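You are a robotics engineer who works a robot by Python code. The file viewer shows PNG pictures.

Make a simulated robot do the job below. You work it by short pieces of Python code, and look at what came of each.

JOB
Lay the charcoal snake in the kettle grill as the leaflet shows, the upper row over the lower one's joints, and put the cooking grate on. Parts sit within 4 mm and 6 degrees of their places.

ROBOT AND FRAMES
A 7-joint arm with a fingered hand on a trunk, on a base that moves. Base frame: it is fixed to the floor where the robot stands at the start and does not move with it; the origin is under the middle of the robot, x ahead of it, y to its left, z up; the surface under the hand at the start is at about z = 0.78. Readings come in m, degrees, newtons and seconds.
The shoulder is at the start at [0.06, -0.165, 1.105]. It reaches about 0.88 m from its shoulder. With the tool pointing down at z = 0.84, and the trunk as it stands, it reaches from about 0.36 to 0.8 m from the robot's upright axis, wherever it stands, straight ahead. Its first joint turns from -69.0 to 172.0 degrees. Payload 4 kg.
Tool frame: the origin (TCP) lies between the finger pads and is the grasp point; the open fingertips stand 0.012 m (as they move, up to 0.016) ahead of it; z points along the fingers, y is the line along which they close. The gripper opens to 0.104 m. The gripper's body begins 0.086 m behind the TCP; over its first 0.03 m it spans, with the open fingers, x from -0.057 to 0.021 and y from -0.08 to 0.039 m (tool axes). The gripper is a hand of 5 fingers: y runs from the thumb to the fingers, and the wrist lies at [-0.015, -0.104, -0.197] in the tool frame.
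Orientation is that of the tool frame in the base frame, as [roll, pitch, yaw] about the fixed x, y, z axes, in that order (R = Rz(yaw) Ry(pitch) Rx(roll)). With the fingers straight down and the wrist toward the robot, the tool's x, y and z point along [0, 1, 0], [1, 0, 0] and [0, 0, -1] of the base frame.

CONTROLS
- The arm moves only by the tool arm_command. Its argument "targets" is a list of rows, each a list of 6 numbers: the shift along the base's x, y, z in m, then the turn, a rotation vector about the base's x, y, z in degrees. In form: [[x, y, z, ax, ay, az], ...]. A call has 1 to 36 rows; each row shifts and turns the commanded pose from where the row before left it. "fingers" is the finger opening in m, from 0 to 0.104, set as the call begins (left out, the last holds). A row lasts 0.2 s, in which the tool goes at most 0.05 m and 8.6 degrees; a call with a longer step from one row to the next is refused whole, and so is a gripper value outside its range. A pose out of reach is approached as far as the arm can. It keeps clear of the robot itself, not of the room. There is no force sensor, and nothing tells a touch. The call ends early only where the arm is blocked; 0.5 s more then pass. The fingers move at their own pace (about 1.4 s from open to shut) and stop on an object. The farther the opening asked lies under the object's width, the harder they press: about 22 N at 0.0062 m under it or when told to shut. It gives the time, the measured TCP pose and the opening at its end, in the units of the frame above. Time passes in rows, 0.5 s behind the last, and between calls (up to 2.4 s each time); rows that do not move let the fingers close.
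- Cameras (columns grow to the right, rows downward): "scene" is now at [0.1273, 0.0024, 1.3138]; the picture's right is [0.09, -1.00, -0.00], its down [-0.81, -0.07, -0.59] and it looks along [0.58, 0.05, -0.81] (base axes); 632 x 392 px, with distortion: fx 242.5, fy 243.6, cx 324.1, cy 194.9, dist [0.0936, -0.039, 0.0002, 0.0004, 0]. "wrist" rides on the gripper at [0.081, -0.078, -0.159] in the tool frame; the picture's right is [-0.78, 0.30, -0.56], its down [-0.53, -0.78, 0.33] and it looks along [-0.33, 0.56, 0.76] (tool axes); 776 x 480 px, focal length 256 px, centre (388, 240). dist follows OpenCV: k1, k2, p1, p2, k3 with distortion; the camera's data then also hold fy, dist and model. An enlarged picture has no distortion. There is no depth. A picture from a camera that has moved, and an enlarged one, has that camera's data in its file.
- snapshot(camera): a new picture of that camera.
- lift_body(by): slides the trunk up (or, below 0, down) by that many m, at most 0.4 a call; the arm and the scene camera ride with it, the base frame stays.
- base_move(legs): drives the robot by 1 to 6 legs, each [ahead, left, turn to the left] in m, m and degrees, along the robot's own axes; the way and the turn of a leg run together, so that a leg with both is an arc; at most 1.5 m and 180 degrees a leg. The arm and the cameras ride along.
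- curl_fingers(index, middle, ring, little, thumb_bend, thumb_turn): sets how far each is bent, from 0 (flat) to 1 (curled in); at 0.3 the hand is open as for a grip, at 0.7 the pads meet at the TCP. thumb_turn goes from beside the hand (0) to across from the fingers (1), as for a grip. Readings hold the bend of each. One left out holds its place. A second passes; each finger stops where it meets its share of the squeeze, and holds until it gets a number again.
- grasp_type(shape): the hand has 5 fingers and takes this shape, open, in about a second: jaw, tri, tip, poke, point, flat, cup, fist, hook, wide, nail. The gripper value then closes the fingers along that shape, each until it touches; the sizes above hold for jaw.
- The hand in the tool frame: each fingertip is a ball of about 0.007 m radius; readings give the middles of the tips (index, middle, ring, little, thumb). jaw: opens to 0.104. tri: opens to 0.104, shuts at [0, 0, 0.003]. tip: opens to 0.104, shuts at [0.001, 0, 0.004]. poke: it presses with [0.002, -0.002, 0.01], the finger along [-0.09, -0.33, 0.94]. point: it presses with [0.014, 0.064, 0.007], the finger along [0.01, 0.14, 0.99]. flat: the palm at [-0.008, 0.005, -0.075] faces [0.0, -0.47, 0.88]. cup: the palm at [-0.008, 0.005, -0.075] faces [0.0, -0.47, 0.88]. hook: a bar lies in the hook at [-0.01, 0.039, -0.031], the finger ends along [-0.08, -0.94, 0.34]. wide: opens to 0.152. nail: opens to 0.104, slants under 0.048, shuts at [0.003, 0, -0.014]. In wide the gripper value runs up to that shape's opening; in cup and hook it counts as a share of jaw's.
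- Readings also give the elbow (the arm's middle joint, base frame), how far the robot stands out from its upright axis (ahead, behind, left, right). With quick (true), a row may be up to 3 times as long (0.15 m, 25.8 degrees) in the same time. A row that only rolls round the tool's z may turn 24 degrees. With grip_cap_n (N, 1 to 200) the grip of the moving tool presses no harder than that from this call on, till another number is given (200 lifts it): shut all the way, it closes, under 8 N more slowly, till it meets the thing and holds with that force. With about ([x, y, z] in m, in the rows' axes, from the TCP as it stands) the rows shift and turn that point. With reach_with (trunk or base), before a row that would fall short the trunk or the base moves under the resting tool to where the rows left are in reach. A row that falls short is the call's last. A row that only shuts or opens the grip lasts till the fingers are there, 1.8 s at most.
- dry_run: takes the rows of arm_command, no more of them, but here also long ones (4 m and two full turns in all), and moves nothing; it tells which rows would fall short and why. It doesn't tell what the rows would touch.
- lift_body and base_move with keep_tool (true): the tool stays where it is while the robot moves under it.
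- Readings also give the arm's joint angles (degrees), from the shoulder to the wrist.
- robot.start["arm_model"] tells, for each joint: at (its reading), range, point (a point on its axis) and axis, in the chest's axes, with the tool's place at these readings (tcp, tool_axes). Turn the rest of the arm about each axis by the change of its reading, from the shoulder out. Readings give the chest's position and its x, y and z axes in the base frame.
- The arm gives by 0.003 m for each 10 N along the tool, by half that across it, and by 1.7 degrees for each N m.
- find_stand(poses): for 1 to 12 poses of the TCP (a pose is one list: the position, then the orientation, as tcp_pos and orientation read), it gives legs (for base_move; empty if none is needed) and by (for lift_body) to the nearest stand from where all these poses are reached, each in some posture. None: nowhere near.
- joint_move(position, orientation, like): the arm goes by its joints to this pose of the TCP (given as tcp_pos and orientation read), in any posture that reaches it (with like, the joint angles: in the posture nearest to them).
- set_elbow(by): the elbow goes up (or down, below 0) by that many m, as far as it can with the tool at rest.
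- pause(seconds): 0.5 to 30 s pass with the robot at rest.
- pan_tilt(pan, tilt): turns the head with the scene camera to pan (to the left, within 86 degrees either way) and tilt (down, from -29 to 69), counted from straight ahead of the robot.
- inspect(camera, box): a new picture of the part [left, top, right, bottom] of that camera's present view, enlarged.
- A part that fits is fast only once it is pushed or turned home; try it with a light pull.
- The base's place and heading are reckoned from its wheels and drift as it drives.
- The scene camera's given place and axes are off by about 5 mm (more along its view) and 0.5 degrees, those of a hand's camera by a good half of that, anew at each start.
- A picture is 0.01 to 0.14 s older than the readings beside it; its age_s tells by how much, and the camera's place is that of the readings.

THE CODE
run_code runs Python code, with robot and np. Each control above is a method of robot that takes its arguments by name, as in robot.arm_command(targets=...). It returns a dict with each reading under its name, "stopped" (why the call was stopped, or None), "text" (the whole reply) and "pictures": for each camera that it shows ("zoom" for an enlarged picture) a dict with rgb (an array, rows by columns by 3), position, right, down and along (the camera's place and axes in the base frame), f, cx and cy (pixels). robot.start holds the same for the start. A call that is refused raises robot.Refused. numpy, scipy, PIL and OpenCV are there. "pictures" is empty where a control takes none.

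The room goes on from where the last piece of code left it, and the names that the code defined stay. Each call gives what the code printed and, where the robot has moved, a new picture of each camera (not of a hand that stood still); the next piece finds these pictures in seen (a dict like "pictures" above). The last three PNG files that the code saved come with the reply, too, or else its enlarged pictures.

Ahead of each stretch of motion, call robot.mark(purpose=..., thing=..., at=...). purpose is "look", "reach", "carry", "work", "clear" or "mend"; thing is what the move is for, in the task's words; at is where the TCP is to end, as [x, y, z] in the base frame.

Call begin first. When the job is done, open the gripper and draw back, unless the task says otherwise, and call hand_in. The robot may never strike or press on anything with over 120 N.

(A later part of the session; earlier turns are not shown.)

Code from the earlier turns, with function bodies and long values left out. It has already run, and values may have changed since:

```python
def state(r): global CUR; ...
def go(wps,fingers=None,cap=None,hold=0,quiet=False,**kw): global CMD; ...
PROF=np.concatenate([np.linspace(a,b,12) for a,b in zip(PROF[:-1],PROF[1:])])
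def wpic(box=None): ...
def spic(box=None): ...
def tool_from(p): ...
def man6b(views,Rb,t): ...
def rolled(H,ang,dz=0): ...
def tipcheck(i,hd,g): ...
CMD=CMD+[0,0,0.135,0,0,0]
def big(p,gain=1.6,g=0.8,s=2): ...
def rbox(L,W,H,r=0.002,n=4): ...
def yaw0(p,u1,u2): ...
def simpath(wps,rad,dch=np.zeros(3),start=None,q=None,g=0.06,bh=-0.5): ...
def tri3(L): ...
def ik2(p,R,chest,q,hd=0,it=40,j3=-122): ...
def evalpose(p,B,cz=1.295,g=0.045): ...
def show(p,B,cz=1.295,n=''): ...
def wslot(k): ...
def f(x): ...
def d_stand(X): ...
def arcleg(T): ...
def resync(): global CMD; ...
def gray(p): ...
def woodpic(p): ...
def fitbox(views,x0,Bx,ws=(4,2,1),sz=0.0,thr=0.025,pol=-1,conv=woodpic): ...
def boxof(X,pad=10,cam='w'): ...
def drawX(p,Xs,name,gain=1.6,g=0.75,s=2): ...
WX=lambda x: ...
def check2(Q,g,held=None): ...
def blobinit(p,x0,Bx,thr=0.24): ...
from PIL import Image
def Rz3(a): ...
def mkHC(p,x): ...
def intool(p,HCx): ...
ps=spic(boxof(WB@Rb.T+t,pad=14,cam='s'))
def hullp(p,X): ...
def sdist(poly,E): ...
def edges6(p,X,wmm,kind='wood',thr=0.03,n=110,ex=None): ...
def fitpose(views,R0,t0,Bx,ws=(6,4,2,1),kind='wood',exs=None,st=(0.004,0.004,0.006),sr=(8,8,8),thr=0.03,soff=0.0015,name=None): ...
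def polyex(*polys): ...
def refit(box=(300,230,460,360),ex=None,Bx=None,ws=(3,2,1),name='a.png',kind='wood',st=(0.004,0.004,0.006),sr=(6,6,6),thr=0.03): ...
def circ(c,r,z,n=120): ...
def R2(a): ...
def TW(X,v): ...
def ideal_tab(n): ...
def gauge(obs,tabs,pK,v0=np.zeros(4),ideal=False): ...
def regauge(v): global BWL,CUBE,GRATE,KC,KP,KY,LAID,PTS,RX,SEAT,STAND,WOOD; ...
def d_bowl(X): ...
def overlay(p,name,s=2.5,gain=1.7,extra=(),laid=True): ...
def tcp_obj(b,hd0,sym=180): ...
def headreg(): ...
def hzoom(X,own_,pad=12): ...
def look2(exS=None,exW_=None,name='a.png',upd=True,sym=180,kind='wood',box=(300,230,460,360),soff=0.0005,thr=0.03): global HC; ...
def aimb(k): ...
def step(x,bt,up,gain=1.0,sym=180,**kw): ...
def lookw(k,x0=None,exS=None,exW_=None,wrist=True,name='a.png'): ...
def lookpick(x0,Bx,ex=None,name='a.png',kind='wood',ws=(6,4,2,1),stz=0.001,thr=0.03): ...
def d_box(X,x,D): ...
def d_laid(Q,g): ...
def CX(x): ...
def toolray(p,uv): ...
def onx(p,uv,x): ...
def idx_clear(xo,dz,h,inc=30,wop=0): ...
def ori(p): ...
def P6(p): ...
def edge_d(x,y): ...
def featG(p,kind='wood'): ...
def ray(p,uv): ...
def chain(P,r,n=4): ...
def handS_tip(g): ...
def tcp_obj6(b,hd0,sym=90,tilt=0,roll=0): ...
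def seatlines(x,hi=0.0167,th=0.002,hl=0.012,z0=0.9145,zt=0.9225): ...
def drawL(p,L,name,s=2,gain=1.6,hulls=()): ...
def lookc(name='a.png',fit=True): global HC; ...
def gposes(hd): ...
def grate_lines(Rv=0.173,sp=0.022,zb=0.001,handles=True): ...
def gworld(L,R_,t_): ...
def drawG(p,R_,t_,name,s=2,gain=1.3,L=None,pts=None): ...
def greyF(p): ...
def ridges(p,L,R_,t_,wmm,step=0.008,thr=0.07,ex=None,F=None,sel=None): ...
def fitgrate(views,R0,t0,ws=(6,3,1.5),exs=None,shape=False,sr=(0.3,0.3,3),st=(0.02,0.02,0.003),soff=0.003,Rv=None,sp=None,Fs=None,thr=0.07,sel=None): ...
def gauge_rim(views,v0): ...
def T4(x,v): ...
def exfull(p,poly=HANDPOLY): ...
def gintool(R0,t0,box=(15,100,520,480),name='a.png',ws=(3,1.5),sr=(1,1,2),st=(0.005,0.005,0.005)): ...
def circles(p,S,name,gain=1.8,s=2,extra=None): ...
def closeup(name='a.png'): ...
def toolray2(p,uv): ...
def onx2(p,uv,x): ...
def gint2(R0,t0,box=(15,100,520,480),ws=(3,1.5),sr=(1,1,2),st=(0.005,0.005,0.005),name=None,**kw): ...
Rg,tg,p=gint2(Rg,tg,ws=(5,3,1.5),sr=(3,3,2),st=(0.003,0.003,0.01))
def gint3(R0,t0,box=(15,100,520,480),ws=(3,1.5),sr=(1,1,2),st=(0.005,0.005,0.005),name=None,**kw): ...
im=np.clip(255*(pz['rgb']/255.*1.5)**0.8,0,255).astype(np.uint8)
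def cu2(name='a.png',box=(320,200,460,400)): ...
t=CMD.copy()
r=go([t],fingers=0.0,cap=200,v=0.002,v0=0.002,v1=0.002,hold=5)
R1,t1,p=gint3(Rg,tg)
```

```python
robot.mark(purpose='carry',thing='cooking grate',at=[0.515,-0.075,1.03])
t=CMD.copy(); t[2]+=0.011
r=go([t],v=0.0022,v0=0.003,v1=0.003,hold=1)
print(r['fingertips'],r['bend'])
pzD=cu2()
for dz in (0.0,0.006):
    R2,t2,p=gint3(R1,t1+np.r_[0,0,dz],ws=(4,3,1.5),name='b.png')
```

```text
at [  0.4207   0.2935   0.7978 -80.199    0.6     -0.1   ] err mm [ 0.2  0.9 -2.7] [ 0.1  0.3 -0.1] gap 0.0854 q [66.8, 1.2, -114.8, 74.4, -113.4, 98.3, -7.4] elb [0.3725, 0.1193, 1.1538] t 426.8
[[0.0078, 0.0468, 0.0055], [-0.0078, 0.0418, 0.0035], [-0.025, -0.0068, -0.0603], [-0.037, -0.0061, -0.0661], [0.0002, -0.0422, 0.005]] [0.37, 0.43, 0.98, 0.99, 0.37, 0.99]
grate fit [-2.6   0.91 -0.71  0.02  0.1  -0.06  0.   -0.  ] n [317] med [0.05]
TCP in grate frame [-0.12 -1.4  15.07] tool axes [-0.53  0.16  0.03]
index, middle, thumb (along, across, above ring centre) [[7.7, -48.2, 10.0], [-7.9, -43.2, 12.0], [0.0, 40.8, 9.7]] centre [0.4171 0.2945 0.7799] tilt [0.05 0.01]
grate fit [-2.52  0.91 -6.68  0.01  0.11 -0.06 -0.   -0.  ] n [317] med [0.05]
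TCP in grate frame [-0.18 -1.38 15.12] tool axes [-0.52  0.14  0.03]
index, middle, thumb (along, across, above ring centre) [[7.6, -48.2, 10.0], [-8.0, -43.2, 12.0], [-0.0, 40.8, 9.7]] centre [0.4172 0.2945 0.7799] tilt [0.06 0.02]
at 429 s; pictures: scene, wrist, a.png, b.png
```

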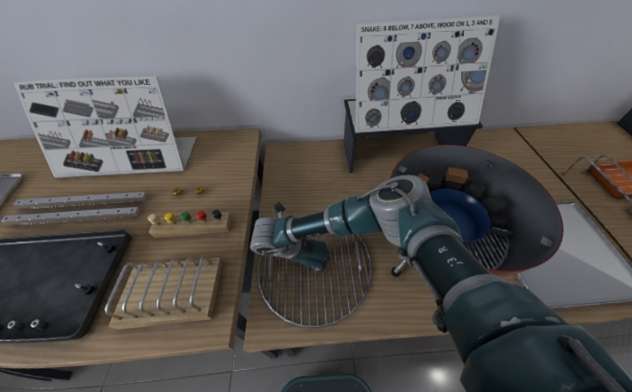

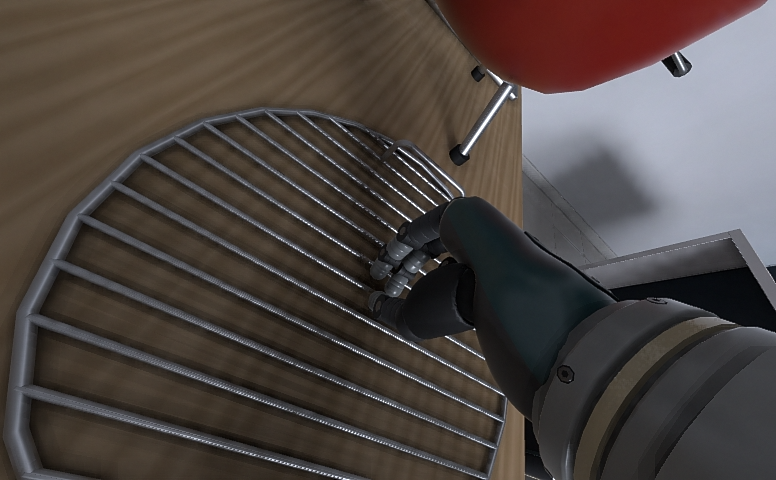

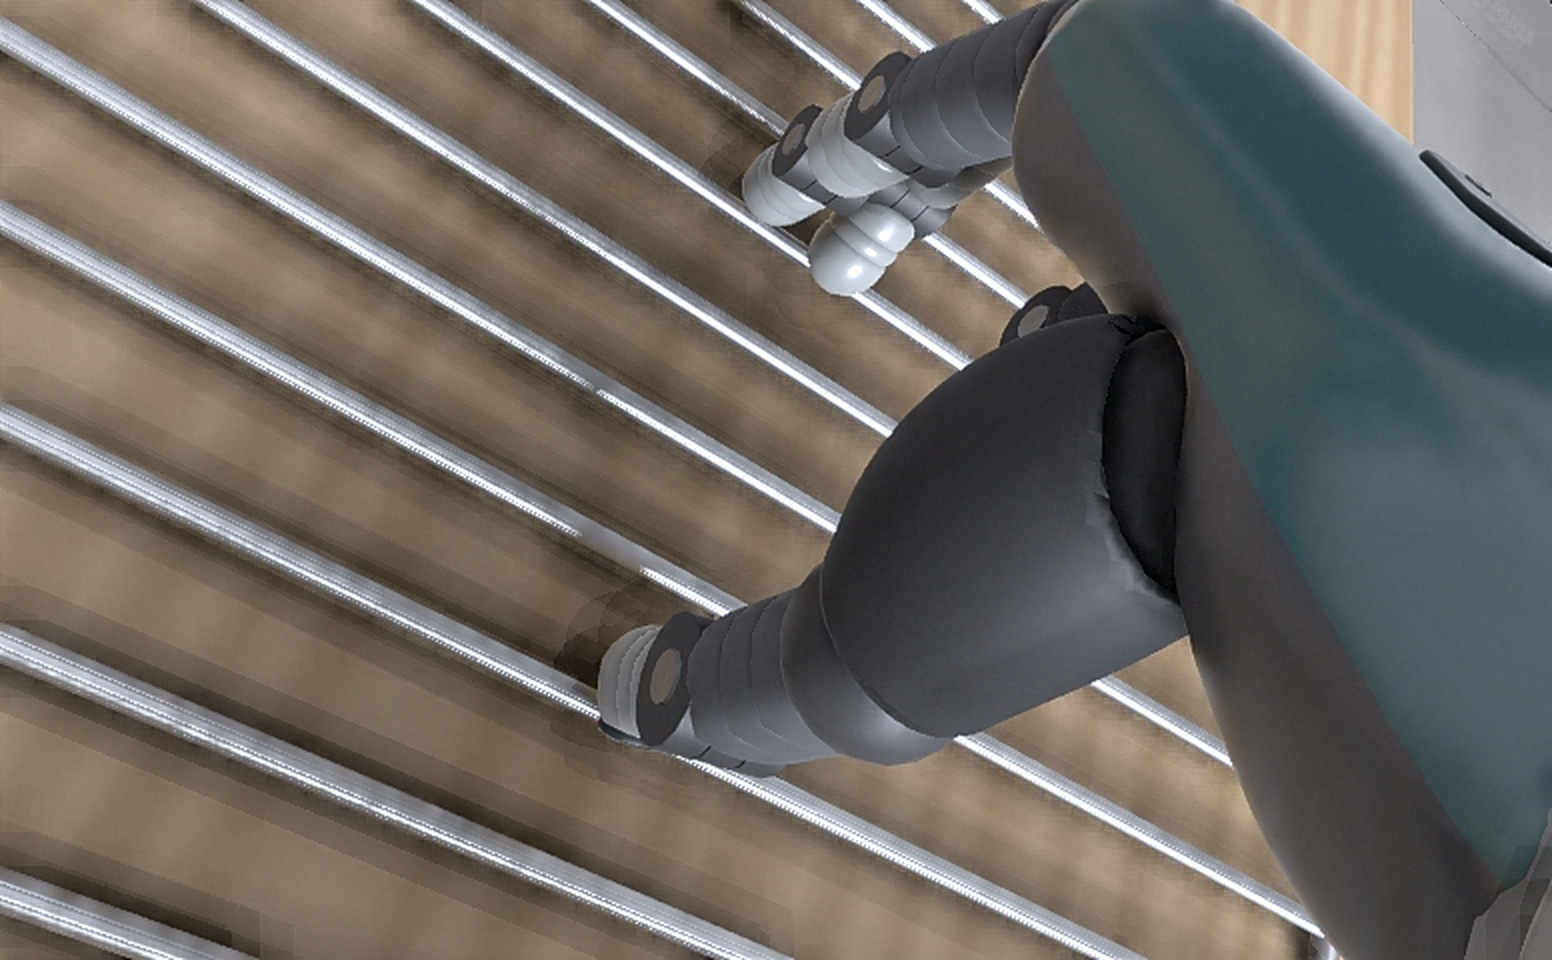

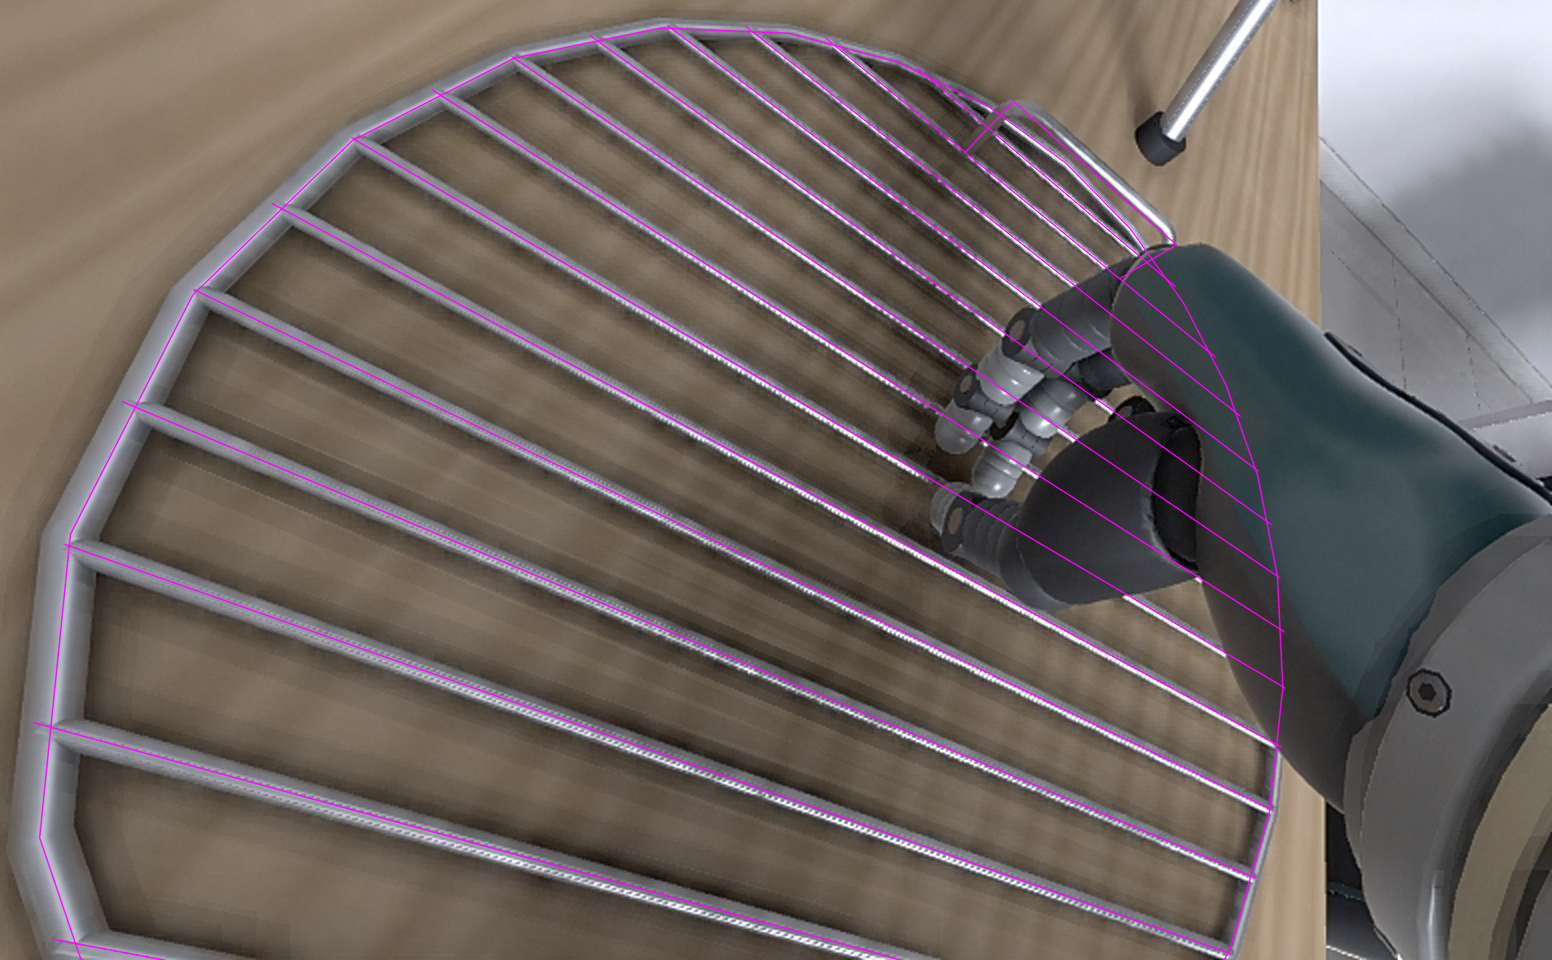

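```python
Rg,tg=R2.copy(),t2.copy()
robot.mark(purpose='mend',thing='cooking grate',at=[0.42,0.31,0.815])
t=CMD.copy(); t[2]+=0.016; t[:3]+=Rg@np.r_[0.008,0.012,0]; t[4]=0
r=go([t],v=0.02)
r=state(robot.grasp_type(shape='flat'))
print(r['text'])
```

```text
at [  0.4259   0.3076   0.8138 -80.1988   0.7     -0.1   ] err mm [-0.5  1.8 -2.7] [ 0.1  0.7 -0.1] gap 0.0 q [68.1, -0.5, -113.6, 73.0, -112.1, 99.7, -8.4] elb [0.3747, 0.1285, 1.1619] t 429.9
clock: 430.8
tcp_pos: [0.4258, 0.3071, 0.8134]
orientation: [179.3, 0.1, 9.8]
finger_gap: 0.0962
shape: flat
bend: [0.05, 0.04, 0.08, 0.19, 0.33, 0.21]
fingertips: [[0.0133, 0.0911, -0.0183], [-0.0101, 0.1015, -0.0141], [-0.033, 0.0889, -0.0153], [-0.0549, 0.0656, -0.0263], [0.0435, 0.054, -0.0446]]
joint angles: [68.1, -0.4, -113.7, 73.1, -112.2, 99.7, -8.4]
elbow: [0.3747, 0.1285, 1.1619]
trunk travel left (down, up): [-0.792, 0.118]
robot x, y, heading: [-0.0174, 0.2179, 8.1]
stands out: [0.508, 0.24, 0.24, 0.24]
chest position: [-0.0128, 0.2183, 1.2966]
chest axes: [[0.9896, 0.1437, -0.0027], [-0.1436, 0.9896, 0.0007], [0.0028, -0.0003, 1.0]]
head pan, tilt: [-3.0, 51.9]
at 431 s; pictures: scene, wrist
```

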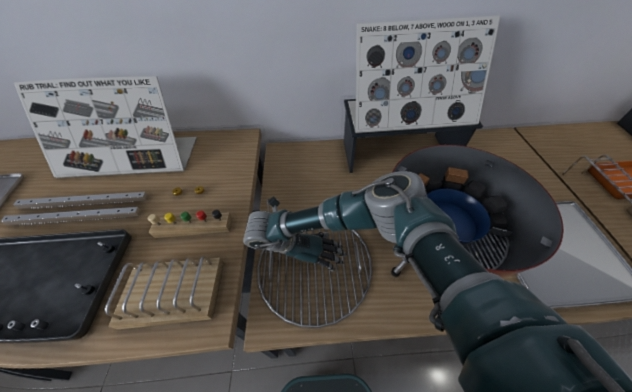

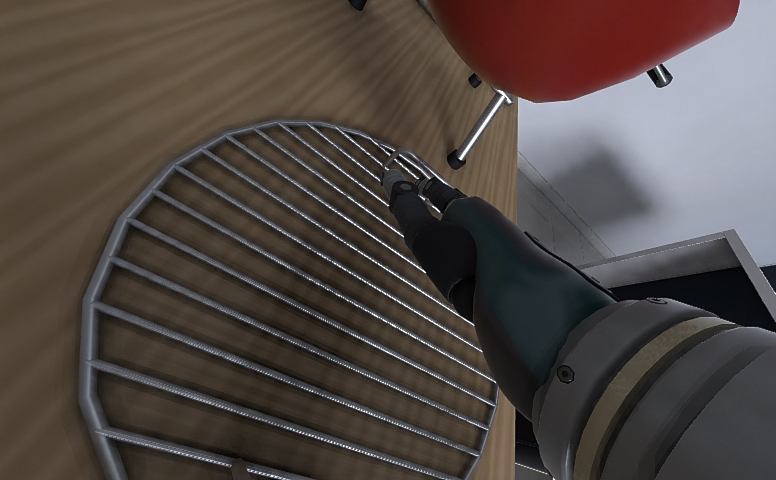

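```python
robot.pause(seconds=0.5)
r=state(robot.snapshot(camera='wrist')); print(r['fingertips'],r['bend'],r['finger_gap'])
pzF=cu2('a.png',box=(360,130,500,250))
ps=spic((280,215,385,290)); im=np.clip(255*(ps['rgb']/255.*1.5)**0.8,0,255).astype(np.uint8); Image.fromarray(im).resize((im.shape[1]*2,im.shape[0]*2),Image.LANCZOS).save('b.png')
R1,t1,p=gint3(Rg,tg,name='c.png')
```

```text
Traceback (most recent call last):
  File "code271", line 3, in <module>
    r=state(robot.snapshot(camera='wrist')); print(r['fingertips'],r['bend'],r['finger_gap'])
                                                   ~^^^^^^^^^^^^^^
KeyError: 'fingertips'
at 431 s; pictures: scene, wrist
```

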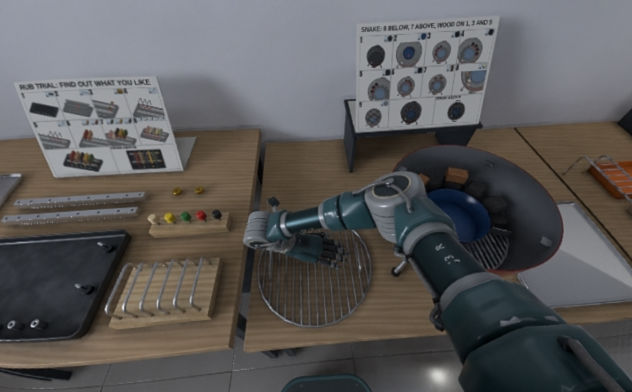

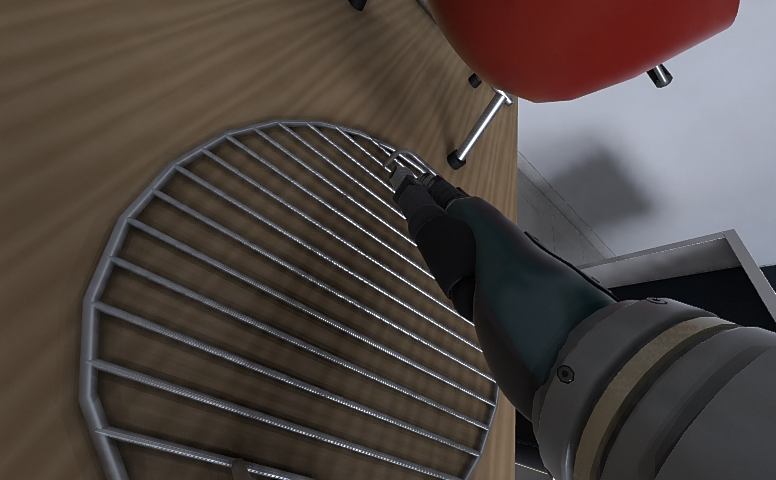

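```python
r=state(robot.pause(seconds=0.5)); print(r['fingertips'],r['bend'],r['finger_gap'])
pzF=cu2('a.png',box=(360,130,500,250))
ps=spic((280,215,385,290)); im=np.clip(255*(ps['rgb']/255.*1.5)**0.8,0,255).astype(np.uint8); Image.fromarray(im).resize((im.shape[1]*2,im.shape[0]*2),Image.LANCZOS).save('b.png')
R1,t1,p=gint3(Rg,tg,name='c.png')
```

```text
[[0.0114, 0.0958, -0.0243], [-0.0102, 0.1068, -0.0192], [-0.032, 0.098, -0.0239], [-0.0547, 0.0746, -0.0357], [0.0394, 0.056, -0.0471]] [0.0, 0.0, 0.0, 0.0, 0.7, 0.0] 0.0
grate fit [ 1.7  -0.56  0.63 -0.07 -0.11 -0.05  0.   -0.  ] n [312] med [0.05]
TCP in grate frame [ 8.32 11.65 30.49] tool axes [-0.53  0.13  0.04]
index, middle, thumb (along, across, above ring centre) [[19.8, -83.9, 55.6], [-1.8, -95.0, 50.7], [47.9, -43.9, 78.0]] centre [0.4189 0.2939 0.7805] tilt [-0.05  0.09]
at 432 s; pictures: scene, wrist, a.png, b.png, c.png
```

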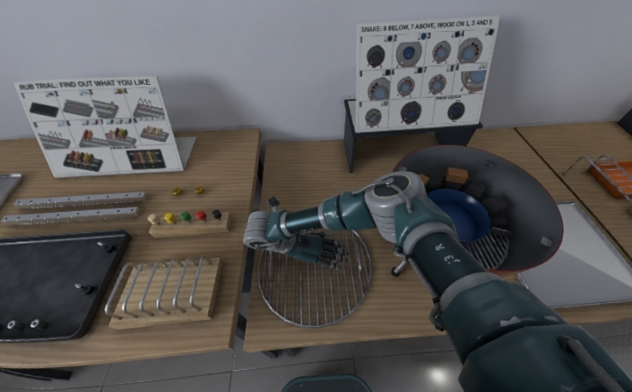

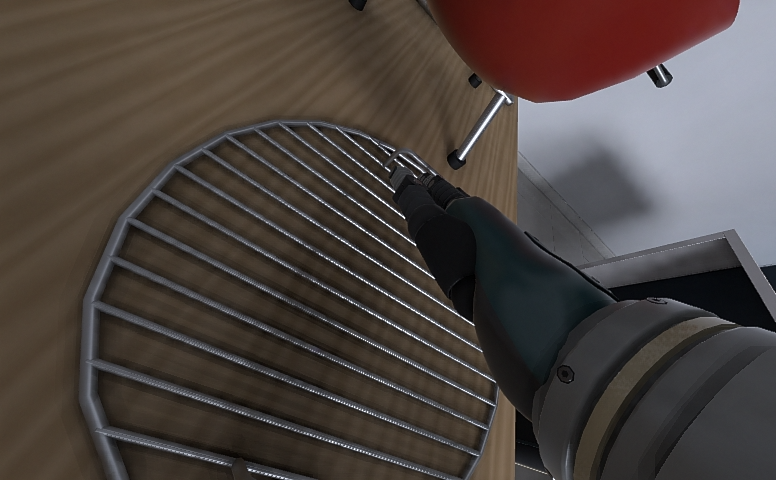

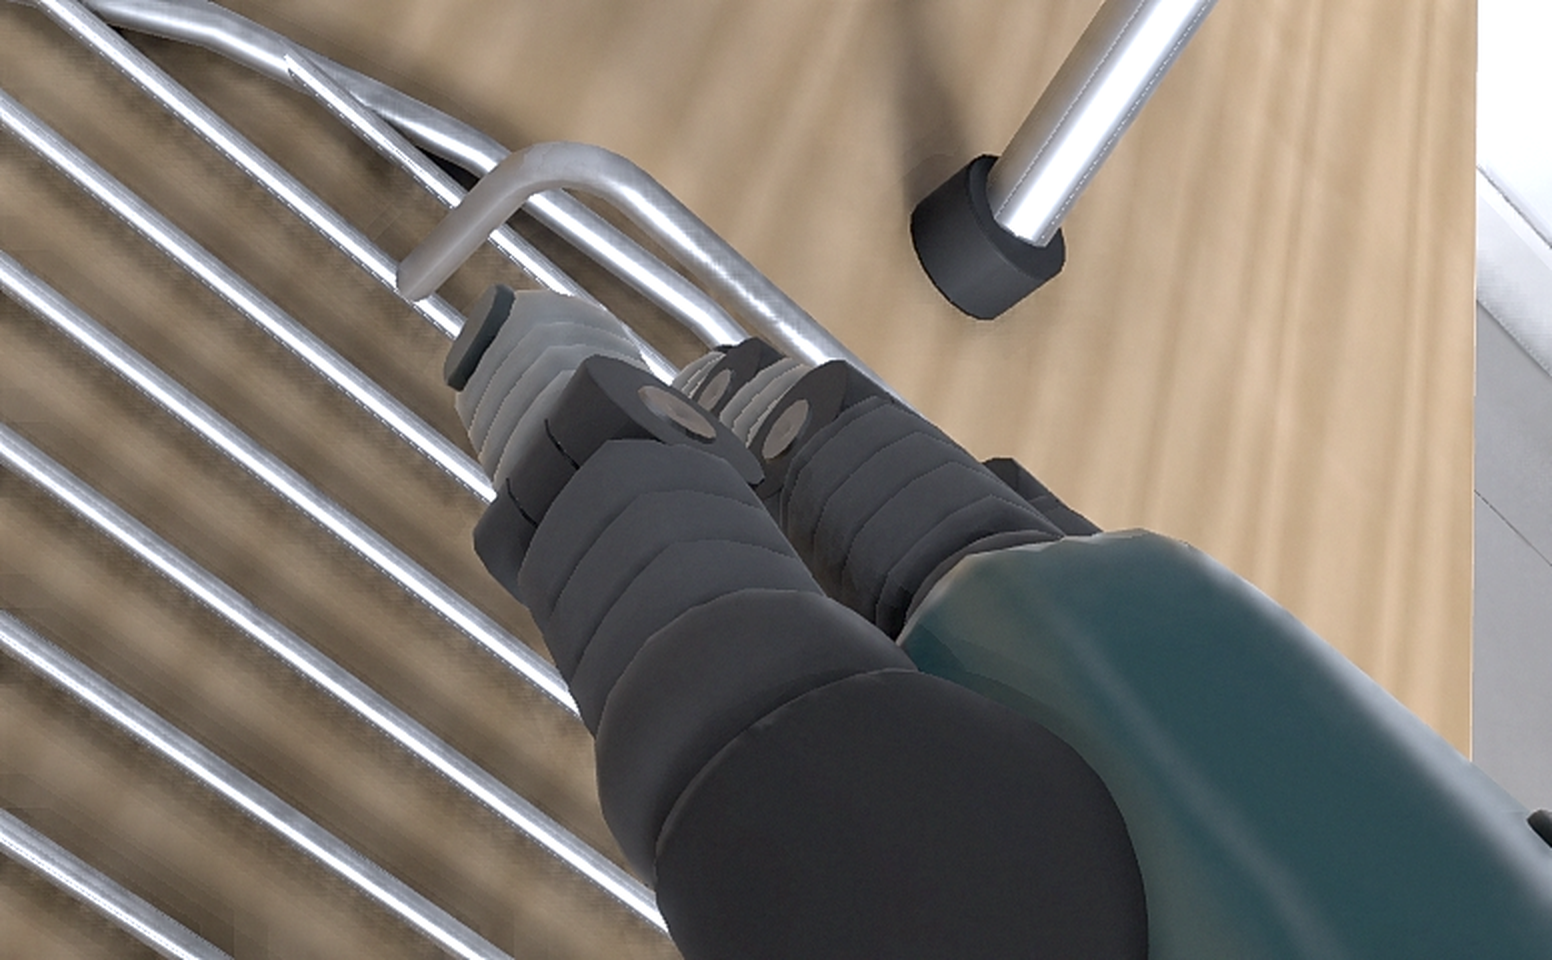

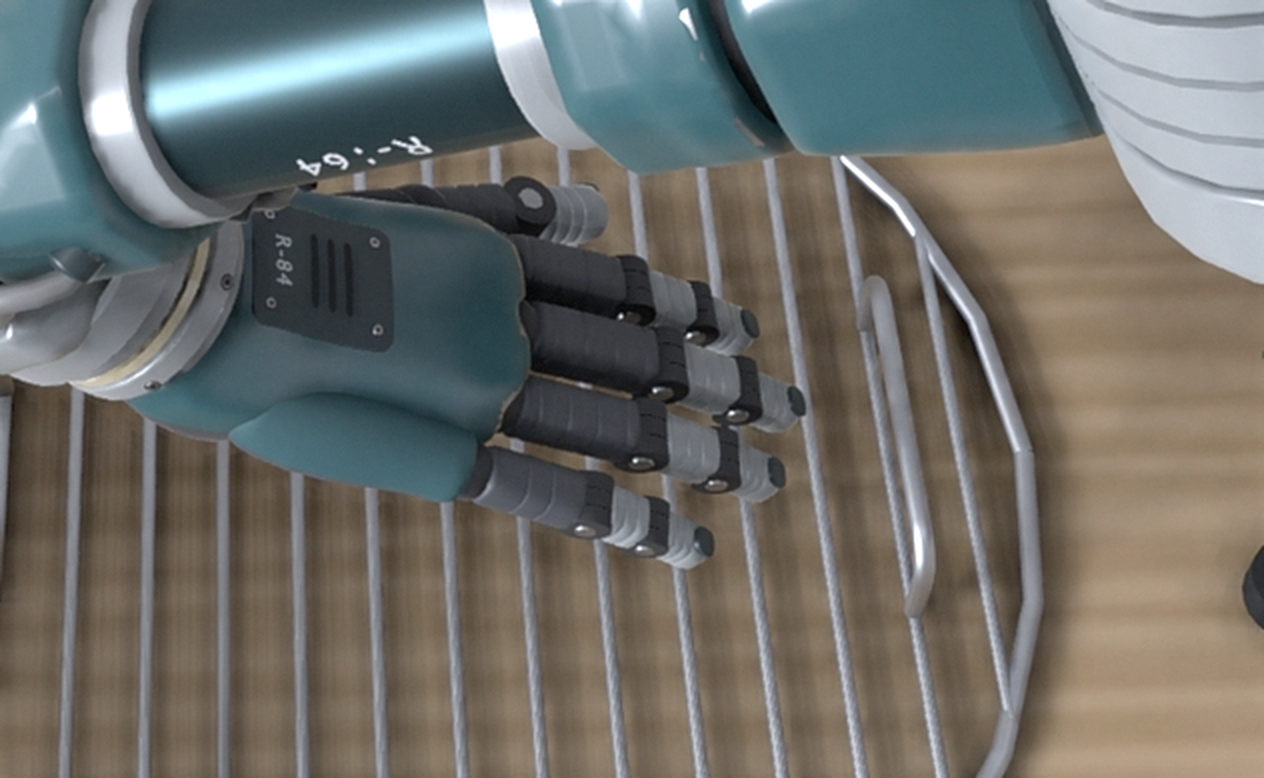

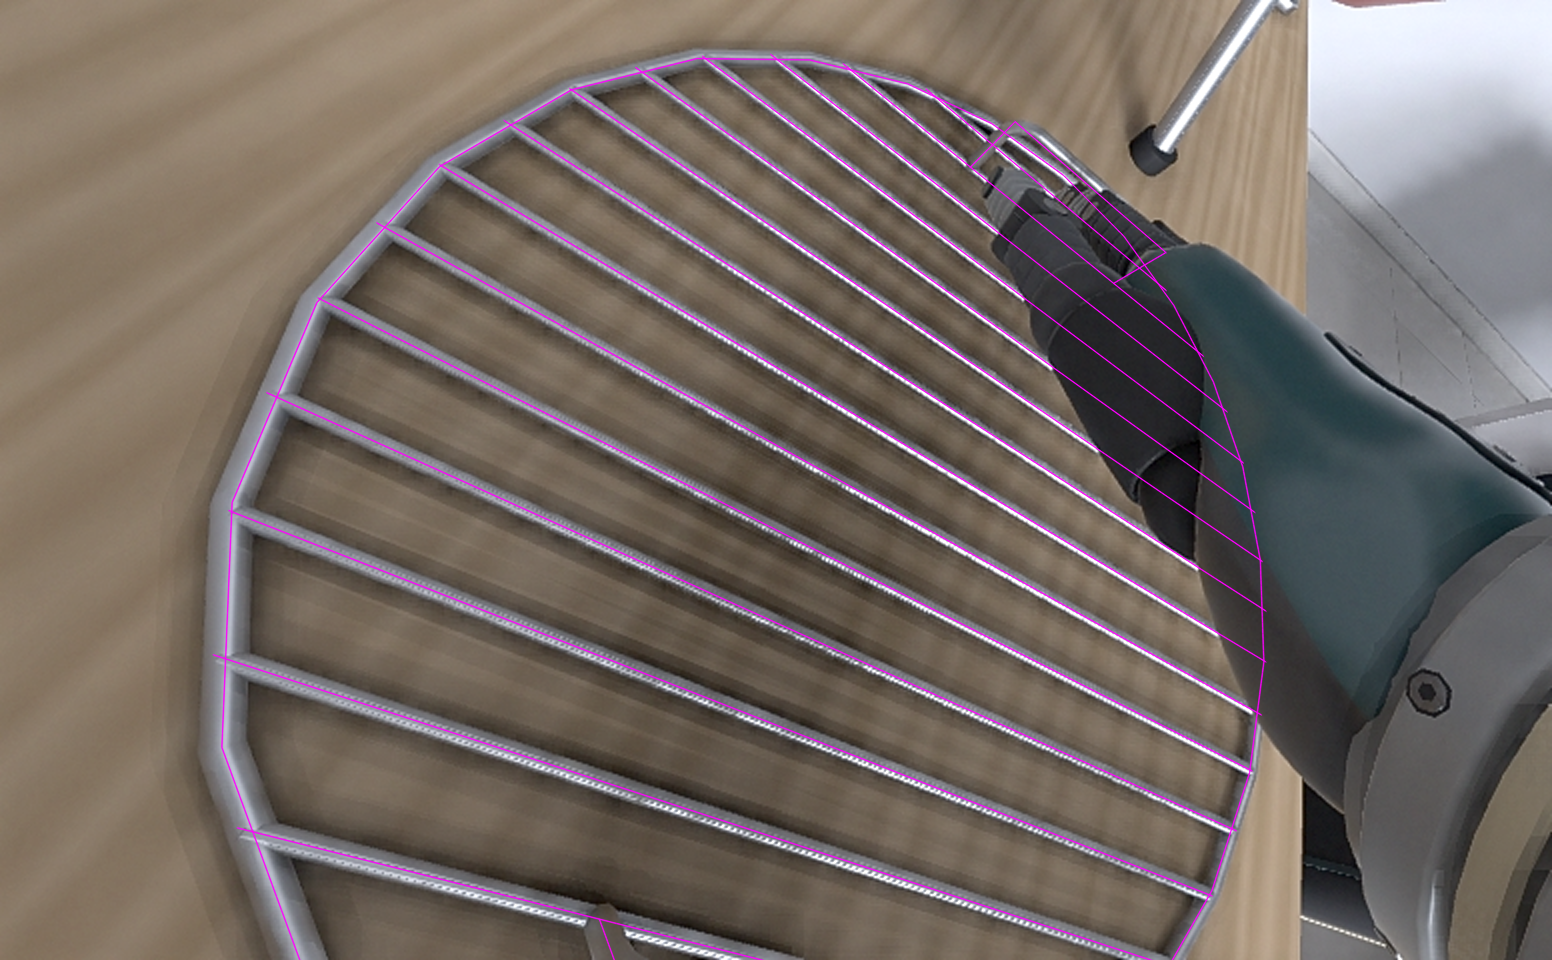

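```python
Rg,tg=R1.copy(),t1.copy()
psA=spic((232,225,385,335))
Rs,ts,v=fitgrate([psA],Rg,tg,ws=(5,3,1.5),sr=(0.5,0.5,2),st=(0.01,0.01,0.005))
print(ts,np.degrees(Rs[:2,2]))
drawG(ps,Rs,ts,'a.png'); drawG(pzF,Rg,tg,'b.png')
print(ps['rgb'].shape,pzF['rgb'].shape)
```

```text
grate fit [ 2.41  0.54 -1.09  0.13  0.14  0.04 -0.    0.  ] n [349] med [0.07]
[0.4213 0.2945 0.7795] [ 0.098  -0.0472]
(389, 632, 3) (480, 776, 3)
at 432 s; pictures: a.png, b.png
```

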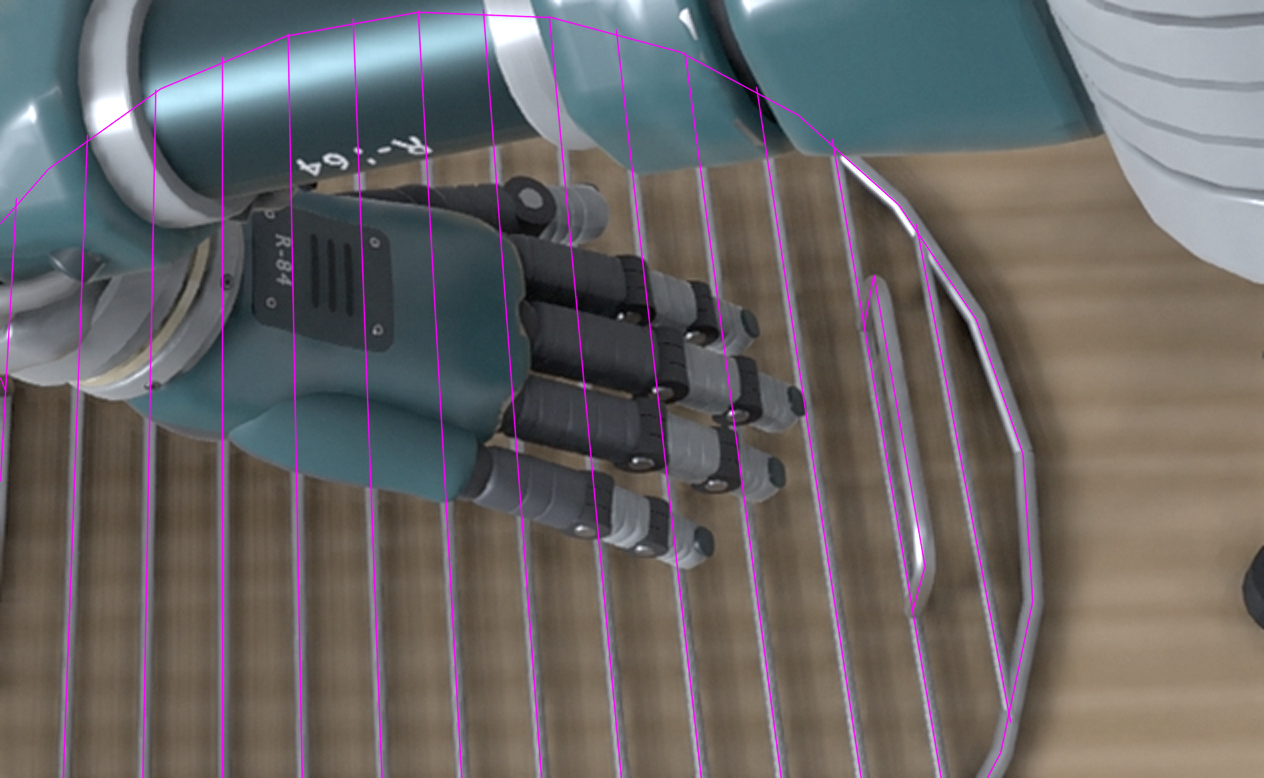

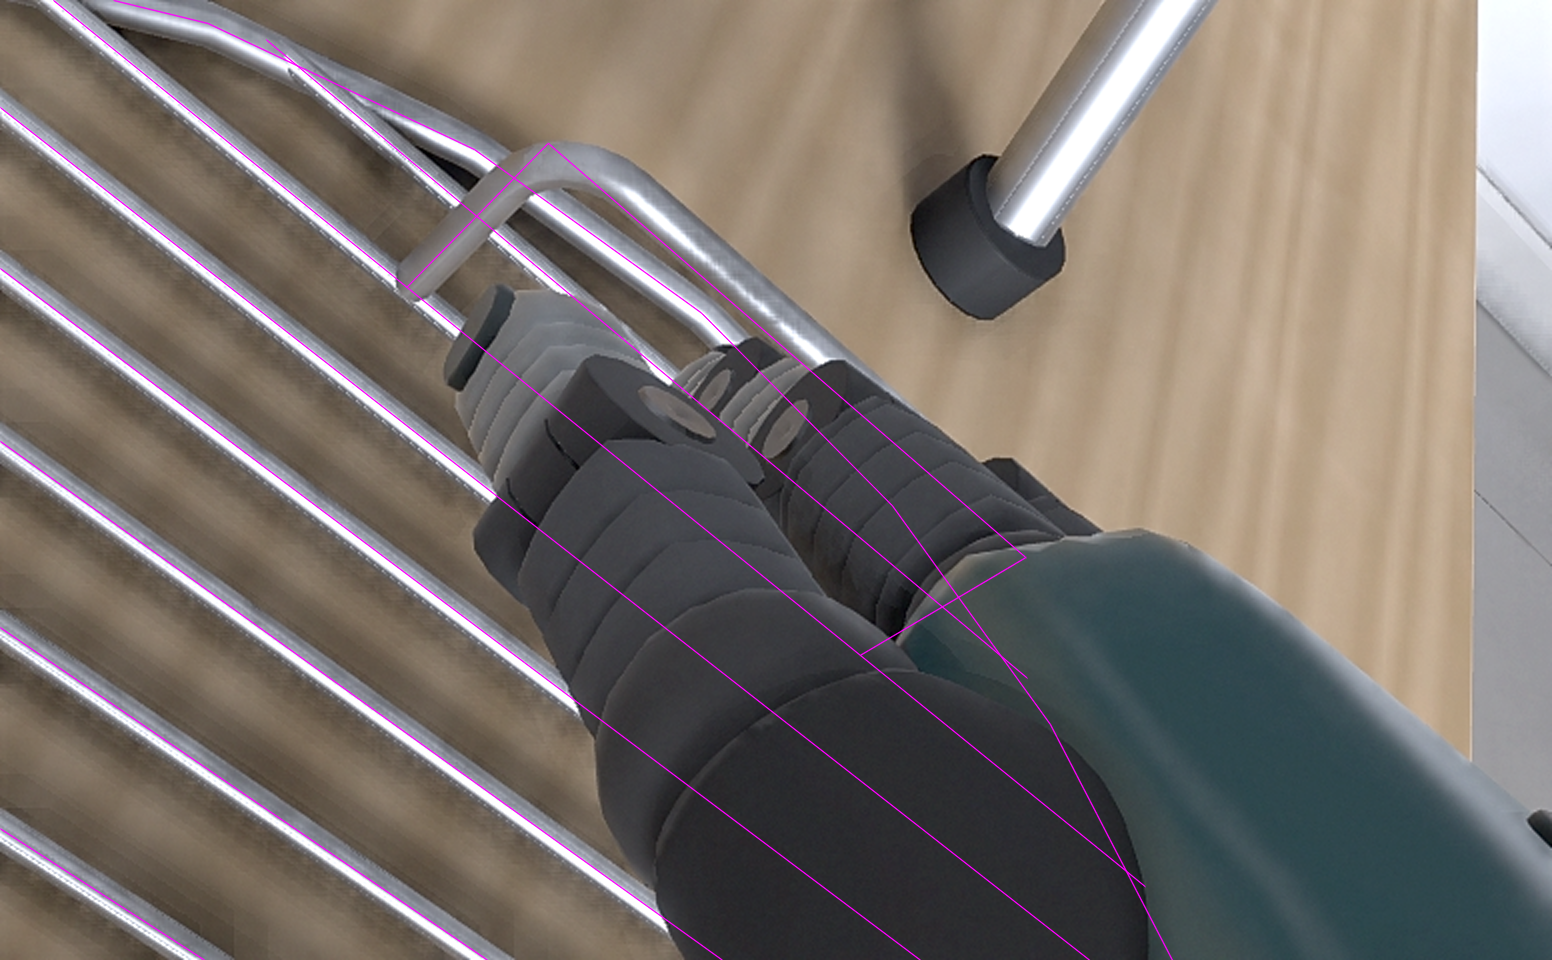

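```python
pzs=spic((335,238,365,280)); pzw=wpic((385,145,445,190))
def sv(p,name,gain=1.5,s=2):
    im=np.clip(255*(p['rgb']/255.*gain)**0.8,0,255).astype(np.uint8); Image.fromarray(im).resize((im.shape[1]*s,im.shape[0]*s),Image.LANCZOS).save(name)
def plane_yz(p,R_,t_,uv):
    # plane through camera containing the grate x axis direction and the pixel ray: returns point, dir in (y,z)
    o=R_.T@(p['position']-t_); d=(ray(p,uv)@R_)
    return o[1:],d[:,1:]/np.linalg.norm(d[:,1:],axis=1)[:,None]
def px(uv,s=2): return (np.array(uv,float)+.5)/s-.5
o1,d1=plane_yz(ps,Rs,ts,px([(888,320),(906,435),(922,540)])); o2,d2=plane_yz(pzF,Rg,tg,px([(660,211),(740,282),(815,350)]))
for a in d1:
    print([np.round((o1+np.linalg.solve(np.c_[a,-b_],o2-o1)[0]*a)*1e3,1).tolist() for b_ in d2])
sv(pzs,'a.png'); sv(pzw,'b.png'); print(pzs['rgb'].shape,pzw['rgb'].shape)
```

```text
[[-133.5, 36.3], [-133.6, 36.1], [-133.6, 35.8]]
[[-132.8, 36.8], [-132.8, 36.7], [-132.9, 36.3]]
[[-132.0, 37.4], [-132.0, 37.2], [-132.1, 36.9]]
(389, 632, 3) (480, 776, 3)
at 432 s; pictures: a.png, b.png
```

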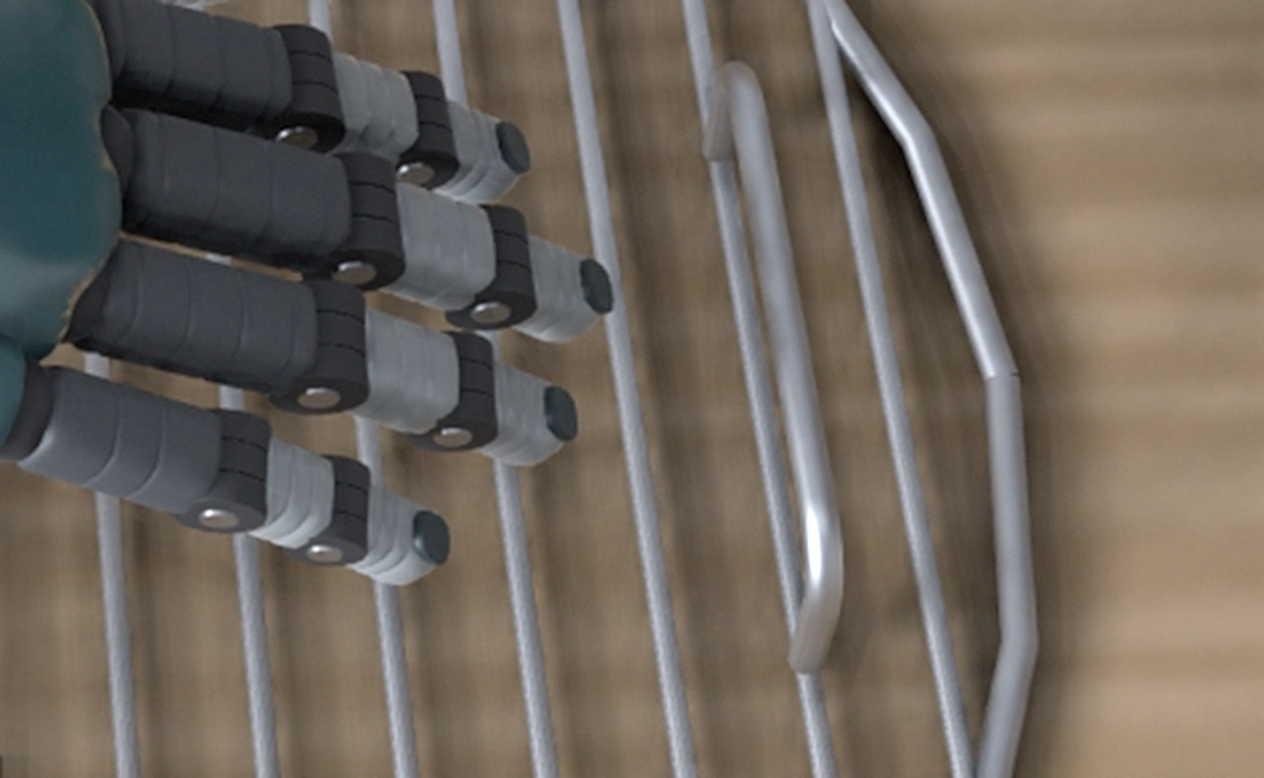

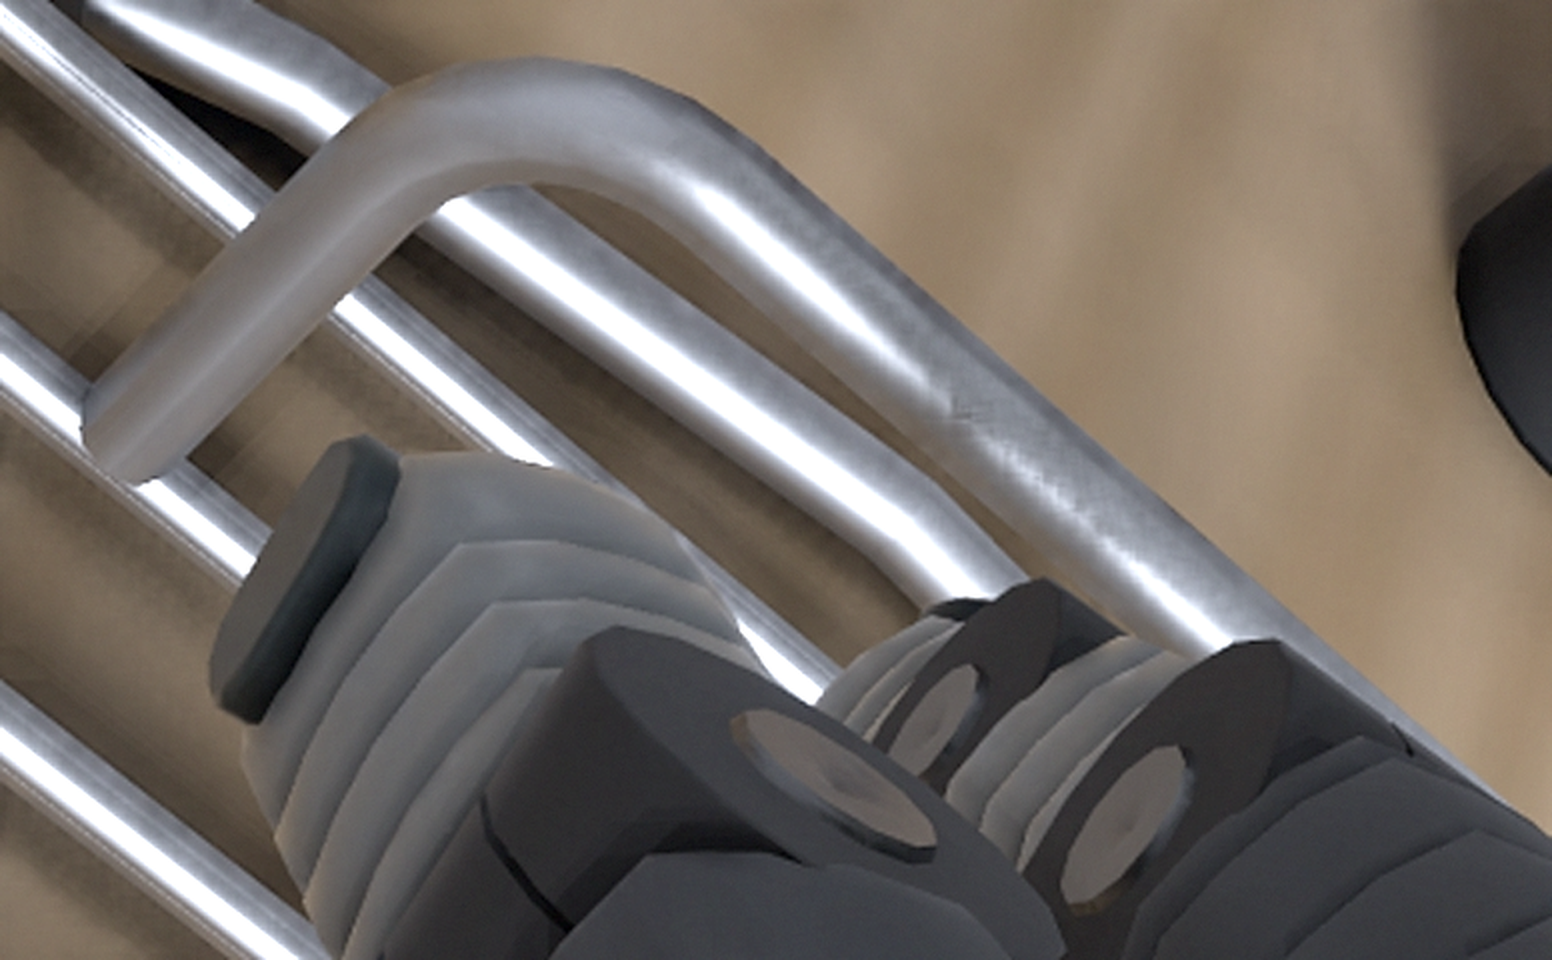

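```python
def tool_in_grate(p,R_,t_):
    to,Rt=tool_from(p); to=to+Rt@(0.0027*np.r_[-0.42,0.40,0.815]); return R_.T@(to-t_),R_.T@Rt
tTG,RTG=tool_in_grate(pzF,Rg,tg)
def scene_ray_tool(p,uv):
    o=RTG.T@(Rs.T@(p['position']-ts)-tTG); d=ray(p,uv)@Rs@RTG; return o,d
def wrist_ray_tool(p,uv):
    o=RTG.T@(Rg.T@(p['position']-tg)-tTG); d=ray(p,uv)@Rg@RTG; return o,d
FT=np.array(CUR['fingertips'])
caps={'iP':((297,137),0),'iD':((414,173),0),'mP':((353,271),1),'mD':((490,313),1),'rP':((319,397),2),'rD':((452,436),2),'lP':((219,517),3),'lD':((323,553),3)}
th=np.radians(27.1); ea=np.r_[0,np.cos(th),np.sin(th)]; en=np.r_[0,np.sin(th),-np.cos(th)]
for k,(uv,i) in caps.items():
    o,d=scene_ray_tool(pzs,px([uv])); d=d[0]
    s=((FT[i]-o)@en)/(d@en); X=o+s*d
    print(k,np.round(X*1e3,1),'behind tip %.1f side %.1f'%((FT[i]-X)@ea*1e3,(X-FT[i])[0]*1e3))
for k,uv,x in (('iP',(1125,825),0.0185),('iD',(935,720),0.018)):
    o,d=wrist_ray_tool(pzw,px([uv])); d=d[0]; X=o+d*(x-o[0])/d[0]; print(k,np.round(X*1e3,1),'behind %.1f dorsal %.1f'%((FT[0]-X)@ea*1e3,(X-FT[0])@en*1e3))
print(PROF[PROF[:,1]>0.99][::3])
```

```text
iP [ 10.4  67.4 -38.8] behind tip 31.9 side -1.0
iD [  7.3  85.8 -29.4] behind tip 11.2 side -4.1
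mP [-11.6  73.9 -36. ] behind tip 36.9 side -1.4
mD [-15.4  95.2 -25.1] behind tip 13.0 side -5.2
rP [-33.4  66.4 -40.1] behind tip 35.5 side -1.4
rD [-36.9  86.5 -29.8] behind tip 12.9 side -4.9
lP [-54.4  49.4 -48.6] behind tip 28.3 side 0.3
lD [-58.1  64.4 -40.9] behind tip 11.4 side -3.4
iP [ 18.5  67.4 -50.4] behind 37.2 dorsal 10.3
iD [ 18.   87.4 -33.2] behind 11.6 dorsal 4.1
[[0.1808 0.9927]
 [0.183  1.    ]
 [0.1841 1.0098]
 [0.1852 1.0196]
 [0.1863 1.0295]]
at 432 s; pictures: none, as the robot has not moved
```

```python
for k,uvs,uvw in (('iP',(297,137),(1125,825)),('iD',(414,173),(935,720))):
    o1,d1=scene_ray_tool(pzs,px([uvs])); o2,d2=wrist_ray_tool(pzw,px([uvw])); d1=d1[0]; d2=d2[0]
    s=np.linalg.solve(np.c_[d1[1:],-d2[1:]],(o2-o1)[1:]); print(k,np.round((o1+s[0]*d1)*1e3,1),np.round((o2+s[1]*d2)*1e3,1))
# hinge caps of the other fingers, from their known sideways place
for k,(uv,i) in caps.items():
    o,d=scene_ray_tool(pzs,px([uv])); d=d[0]
    for off in (0.0075,0.009):
        X=o+d*(FT[i][0]-off-o[0])/d[0]; print(k,off,np.round(X*1e3,1),'behind %.1f dorsal %.1f'%((FT[i]-X)@ea*1e3,(X-FT[i])@en*1e3),end=' | ')
    print()
# overlay tip balls in scene view
L=[]
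for f in FT:
    Xg=RTG@f+tTG; Xw=Rs@Xg+ts; a=np.linspace(0,2*np.pi,30); L.append(Xw+0.0065*(np.cos(a)[:,None]*pzs['right']+np.sin(a)[:,None]*pzs['down']))
drawL(pzs,L,'a.png',gain=1.4)
```

```text
iP [  4.3  66.7 -51. ] [ 18.8  66.7 -51. ]
iD [  4.7  85.3 -34.8] [ 18.8  85.3 -34.8]
iP 0.0075 [  3.9  66.6 -51.7] behind 38.5 dorsal 11.2 | iP 0.009 [  2.4  66.5 -54.7] behind 40.0 dorsal 13.7 | 
iD 0.0075 [  3.9  85.2 -36.3] behind 14.9 dorsal 5.9 | iD 0.009 [  2.4  84.9 -39.4] behind 16.5 dorsal 8.5 | 
mP 0.0075 [-17.7  73.  -49. ] behind 43.6 dorsal 11.2 | mP 0.009 [-19.2  72.8 -52.2] behind 45.3 dorsal 13.9 | 
mD 0.0075 [-17.7  94.7 -30.2] behind 15.8 dorsal 4.3 | mD 0.009 [-19.2  94.4 -33.5] behind 17.6 dorsal 7.1 | 
rP 0.0075 [-39.5  65.6 -53.9] behind 42.5 dorsal 12.0 | rP 0.009 [-41.   65.4 -57.3] behind 44.3 dorsal 14.9 | 
rD 0.0075 [-39.5  86.  -35.8] behind 16.1 dorsal 5.1 | rD 0.009 [-41.   85.7 -39.4] behind 18.0 dorsal 8.1 | 
lP 0.0075 [-62.2  48.8 -67.5] behind 37.5 dorsal 16.6 | lP 0.009 [-63.7  48.7 -71.2] behind 39.2 dorsal 19.7 | 
lD 0.0075 [-62.2  63.9 -51.2] behind 16.6 dorsal 8.9 | lD 0.009 [-63.7  63.7 -55. ] behind 18.5 dorsal 12.2 |
at 432 s; pictures: a.png
```

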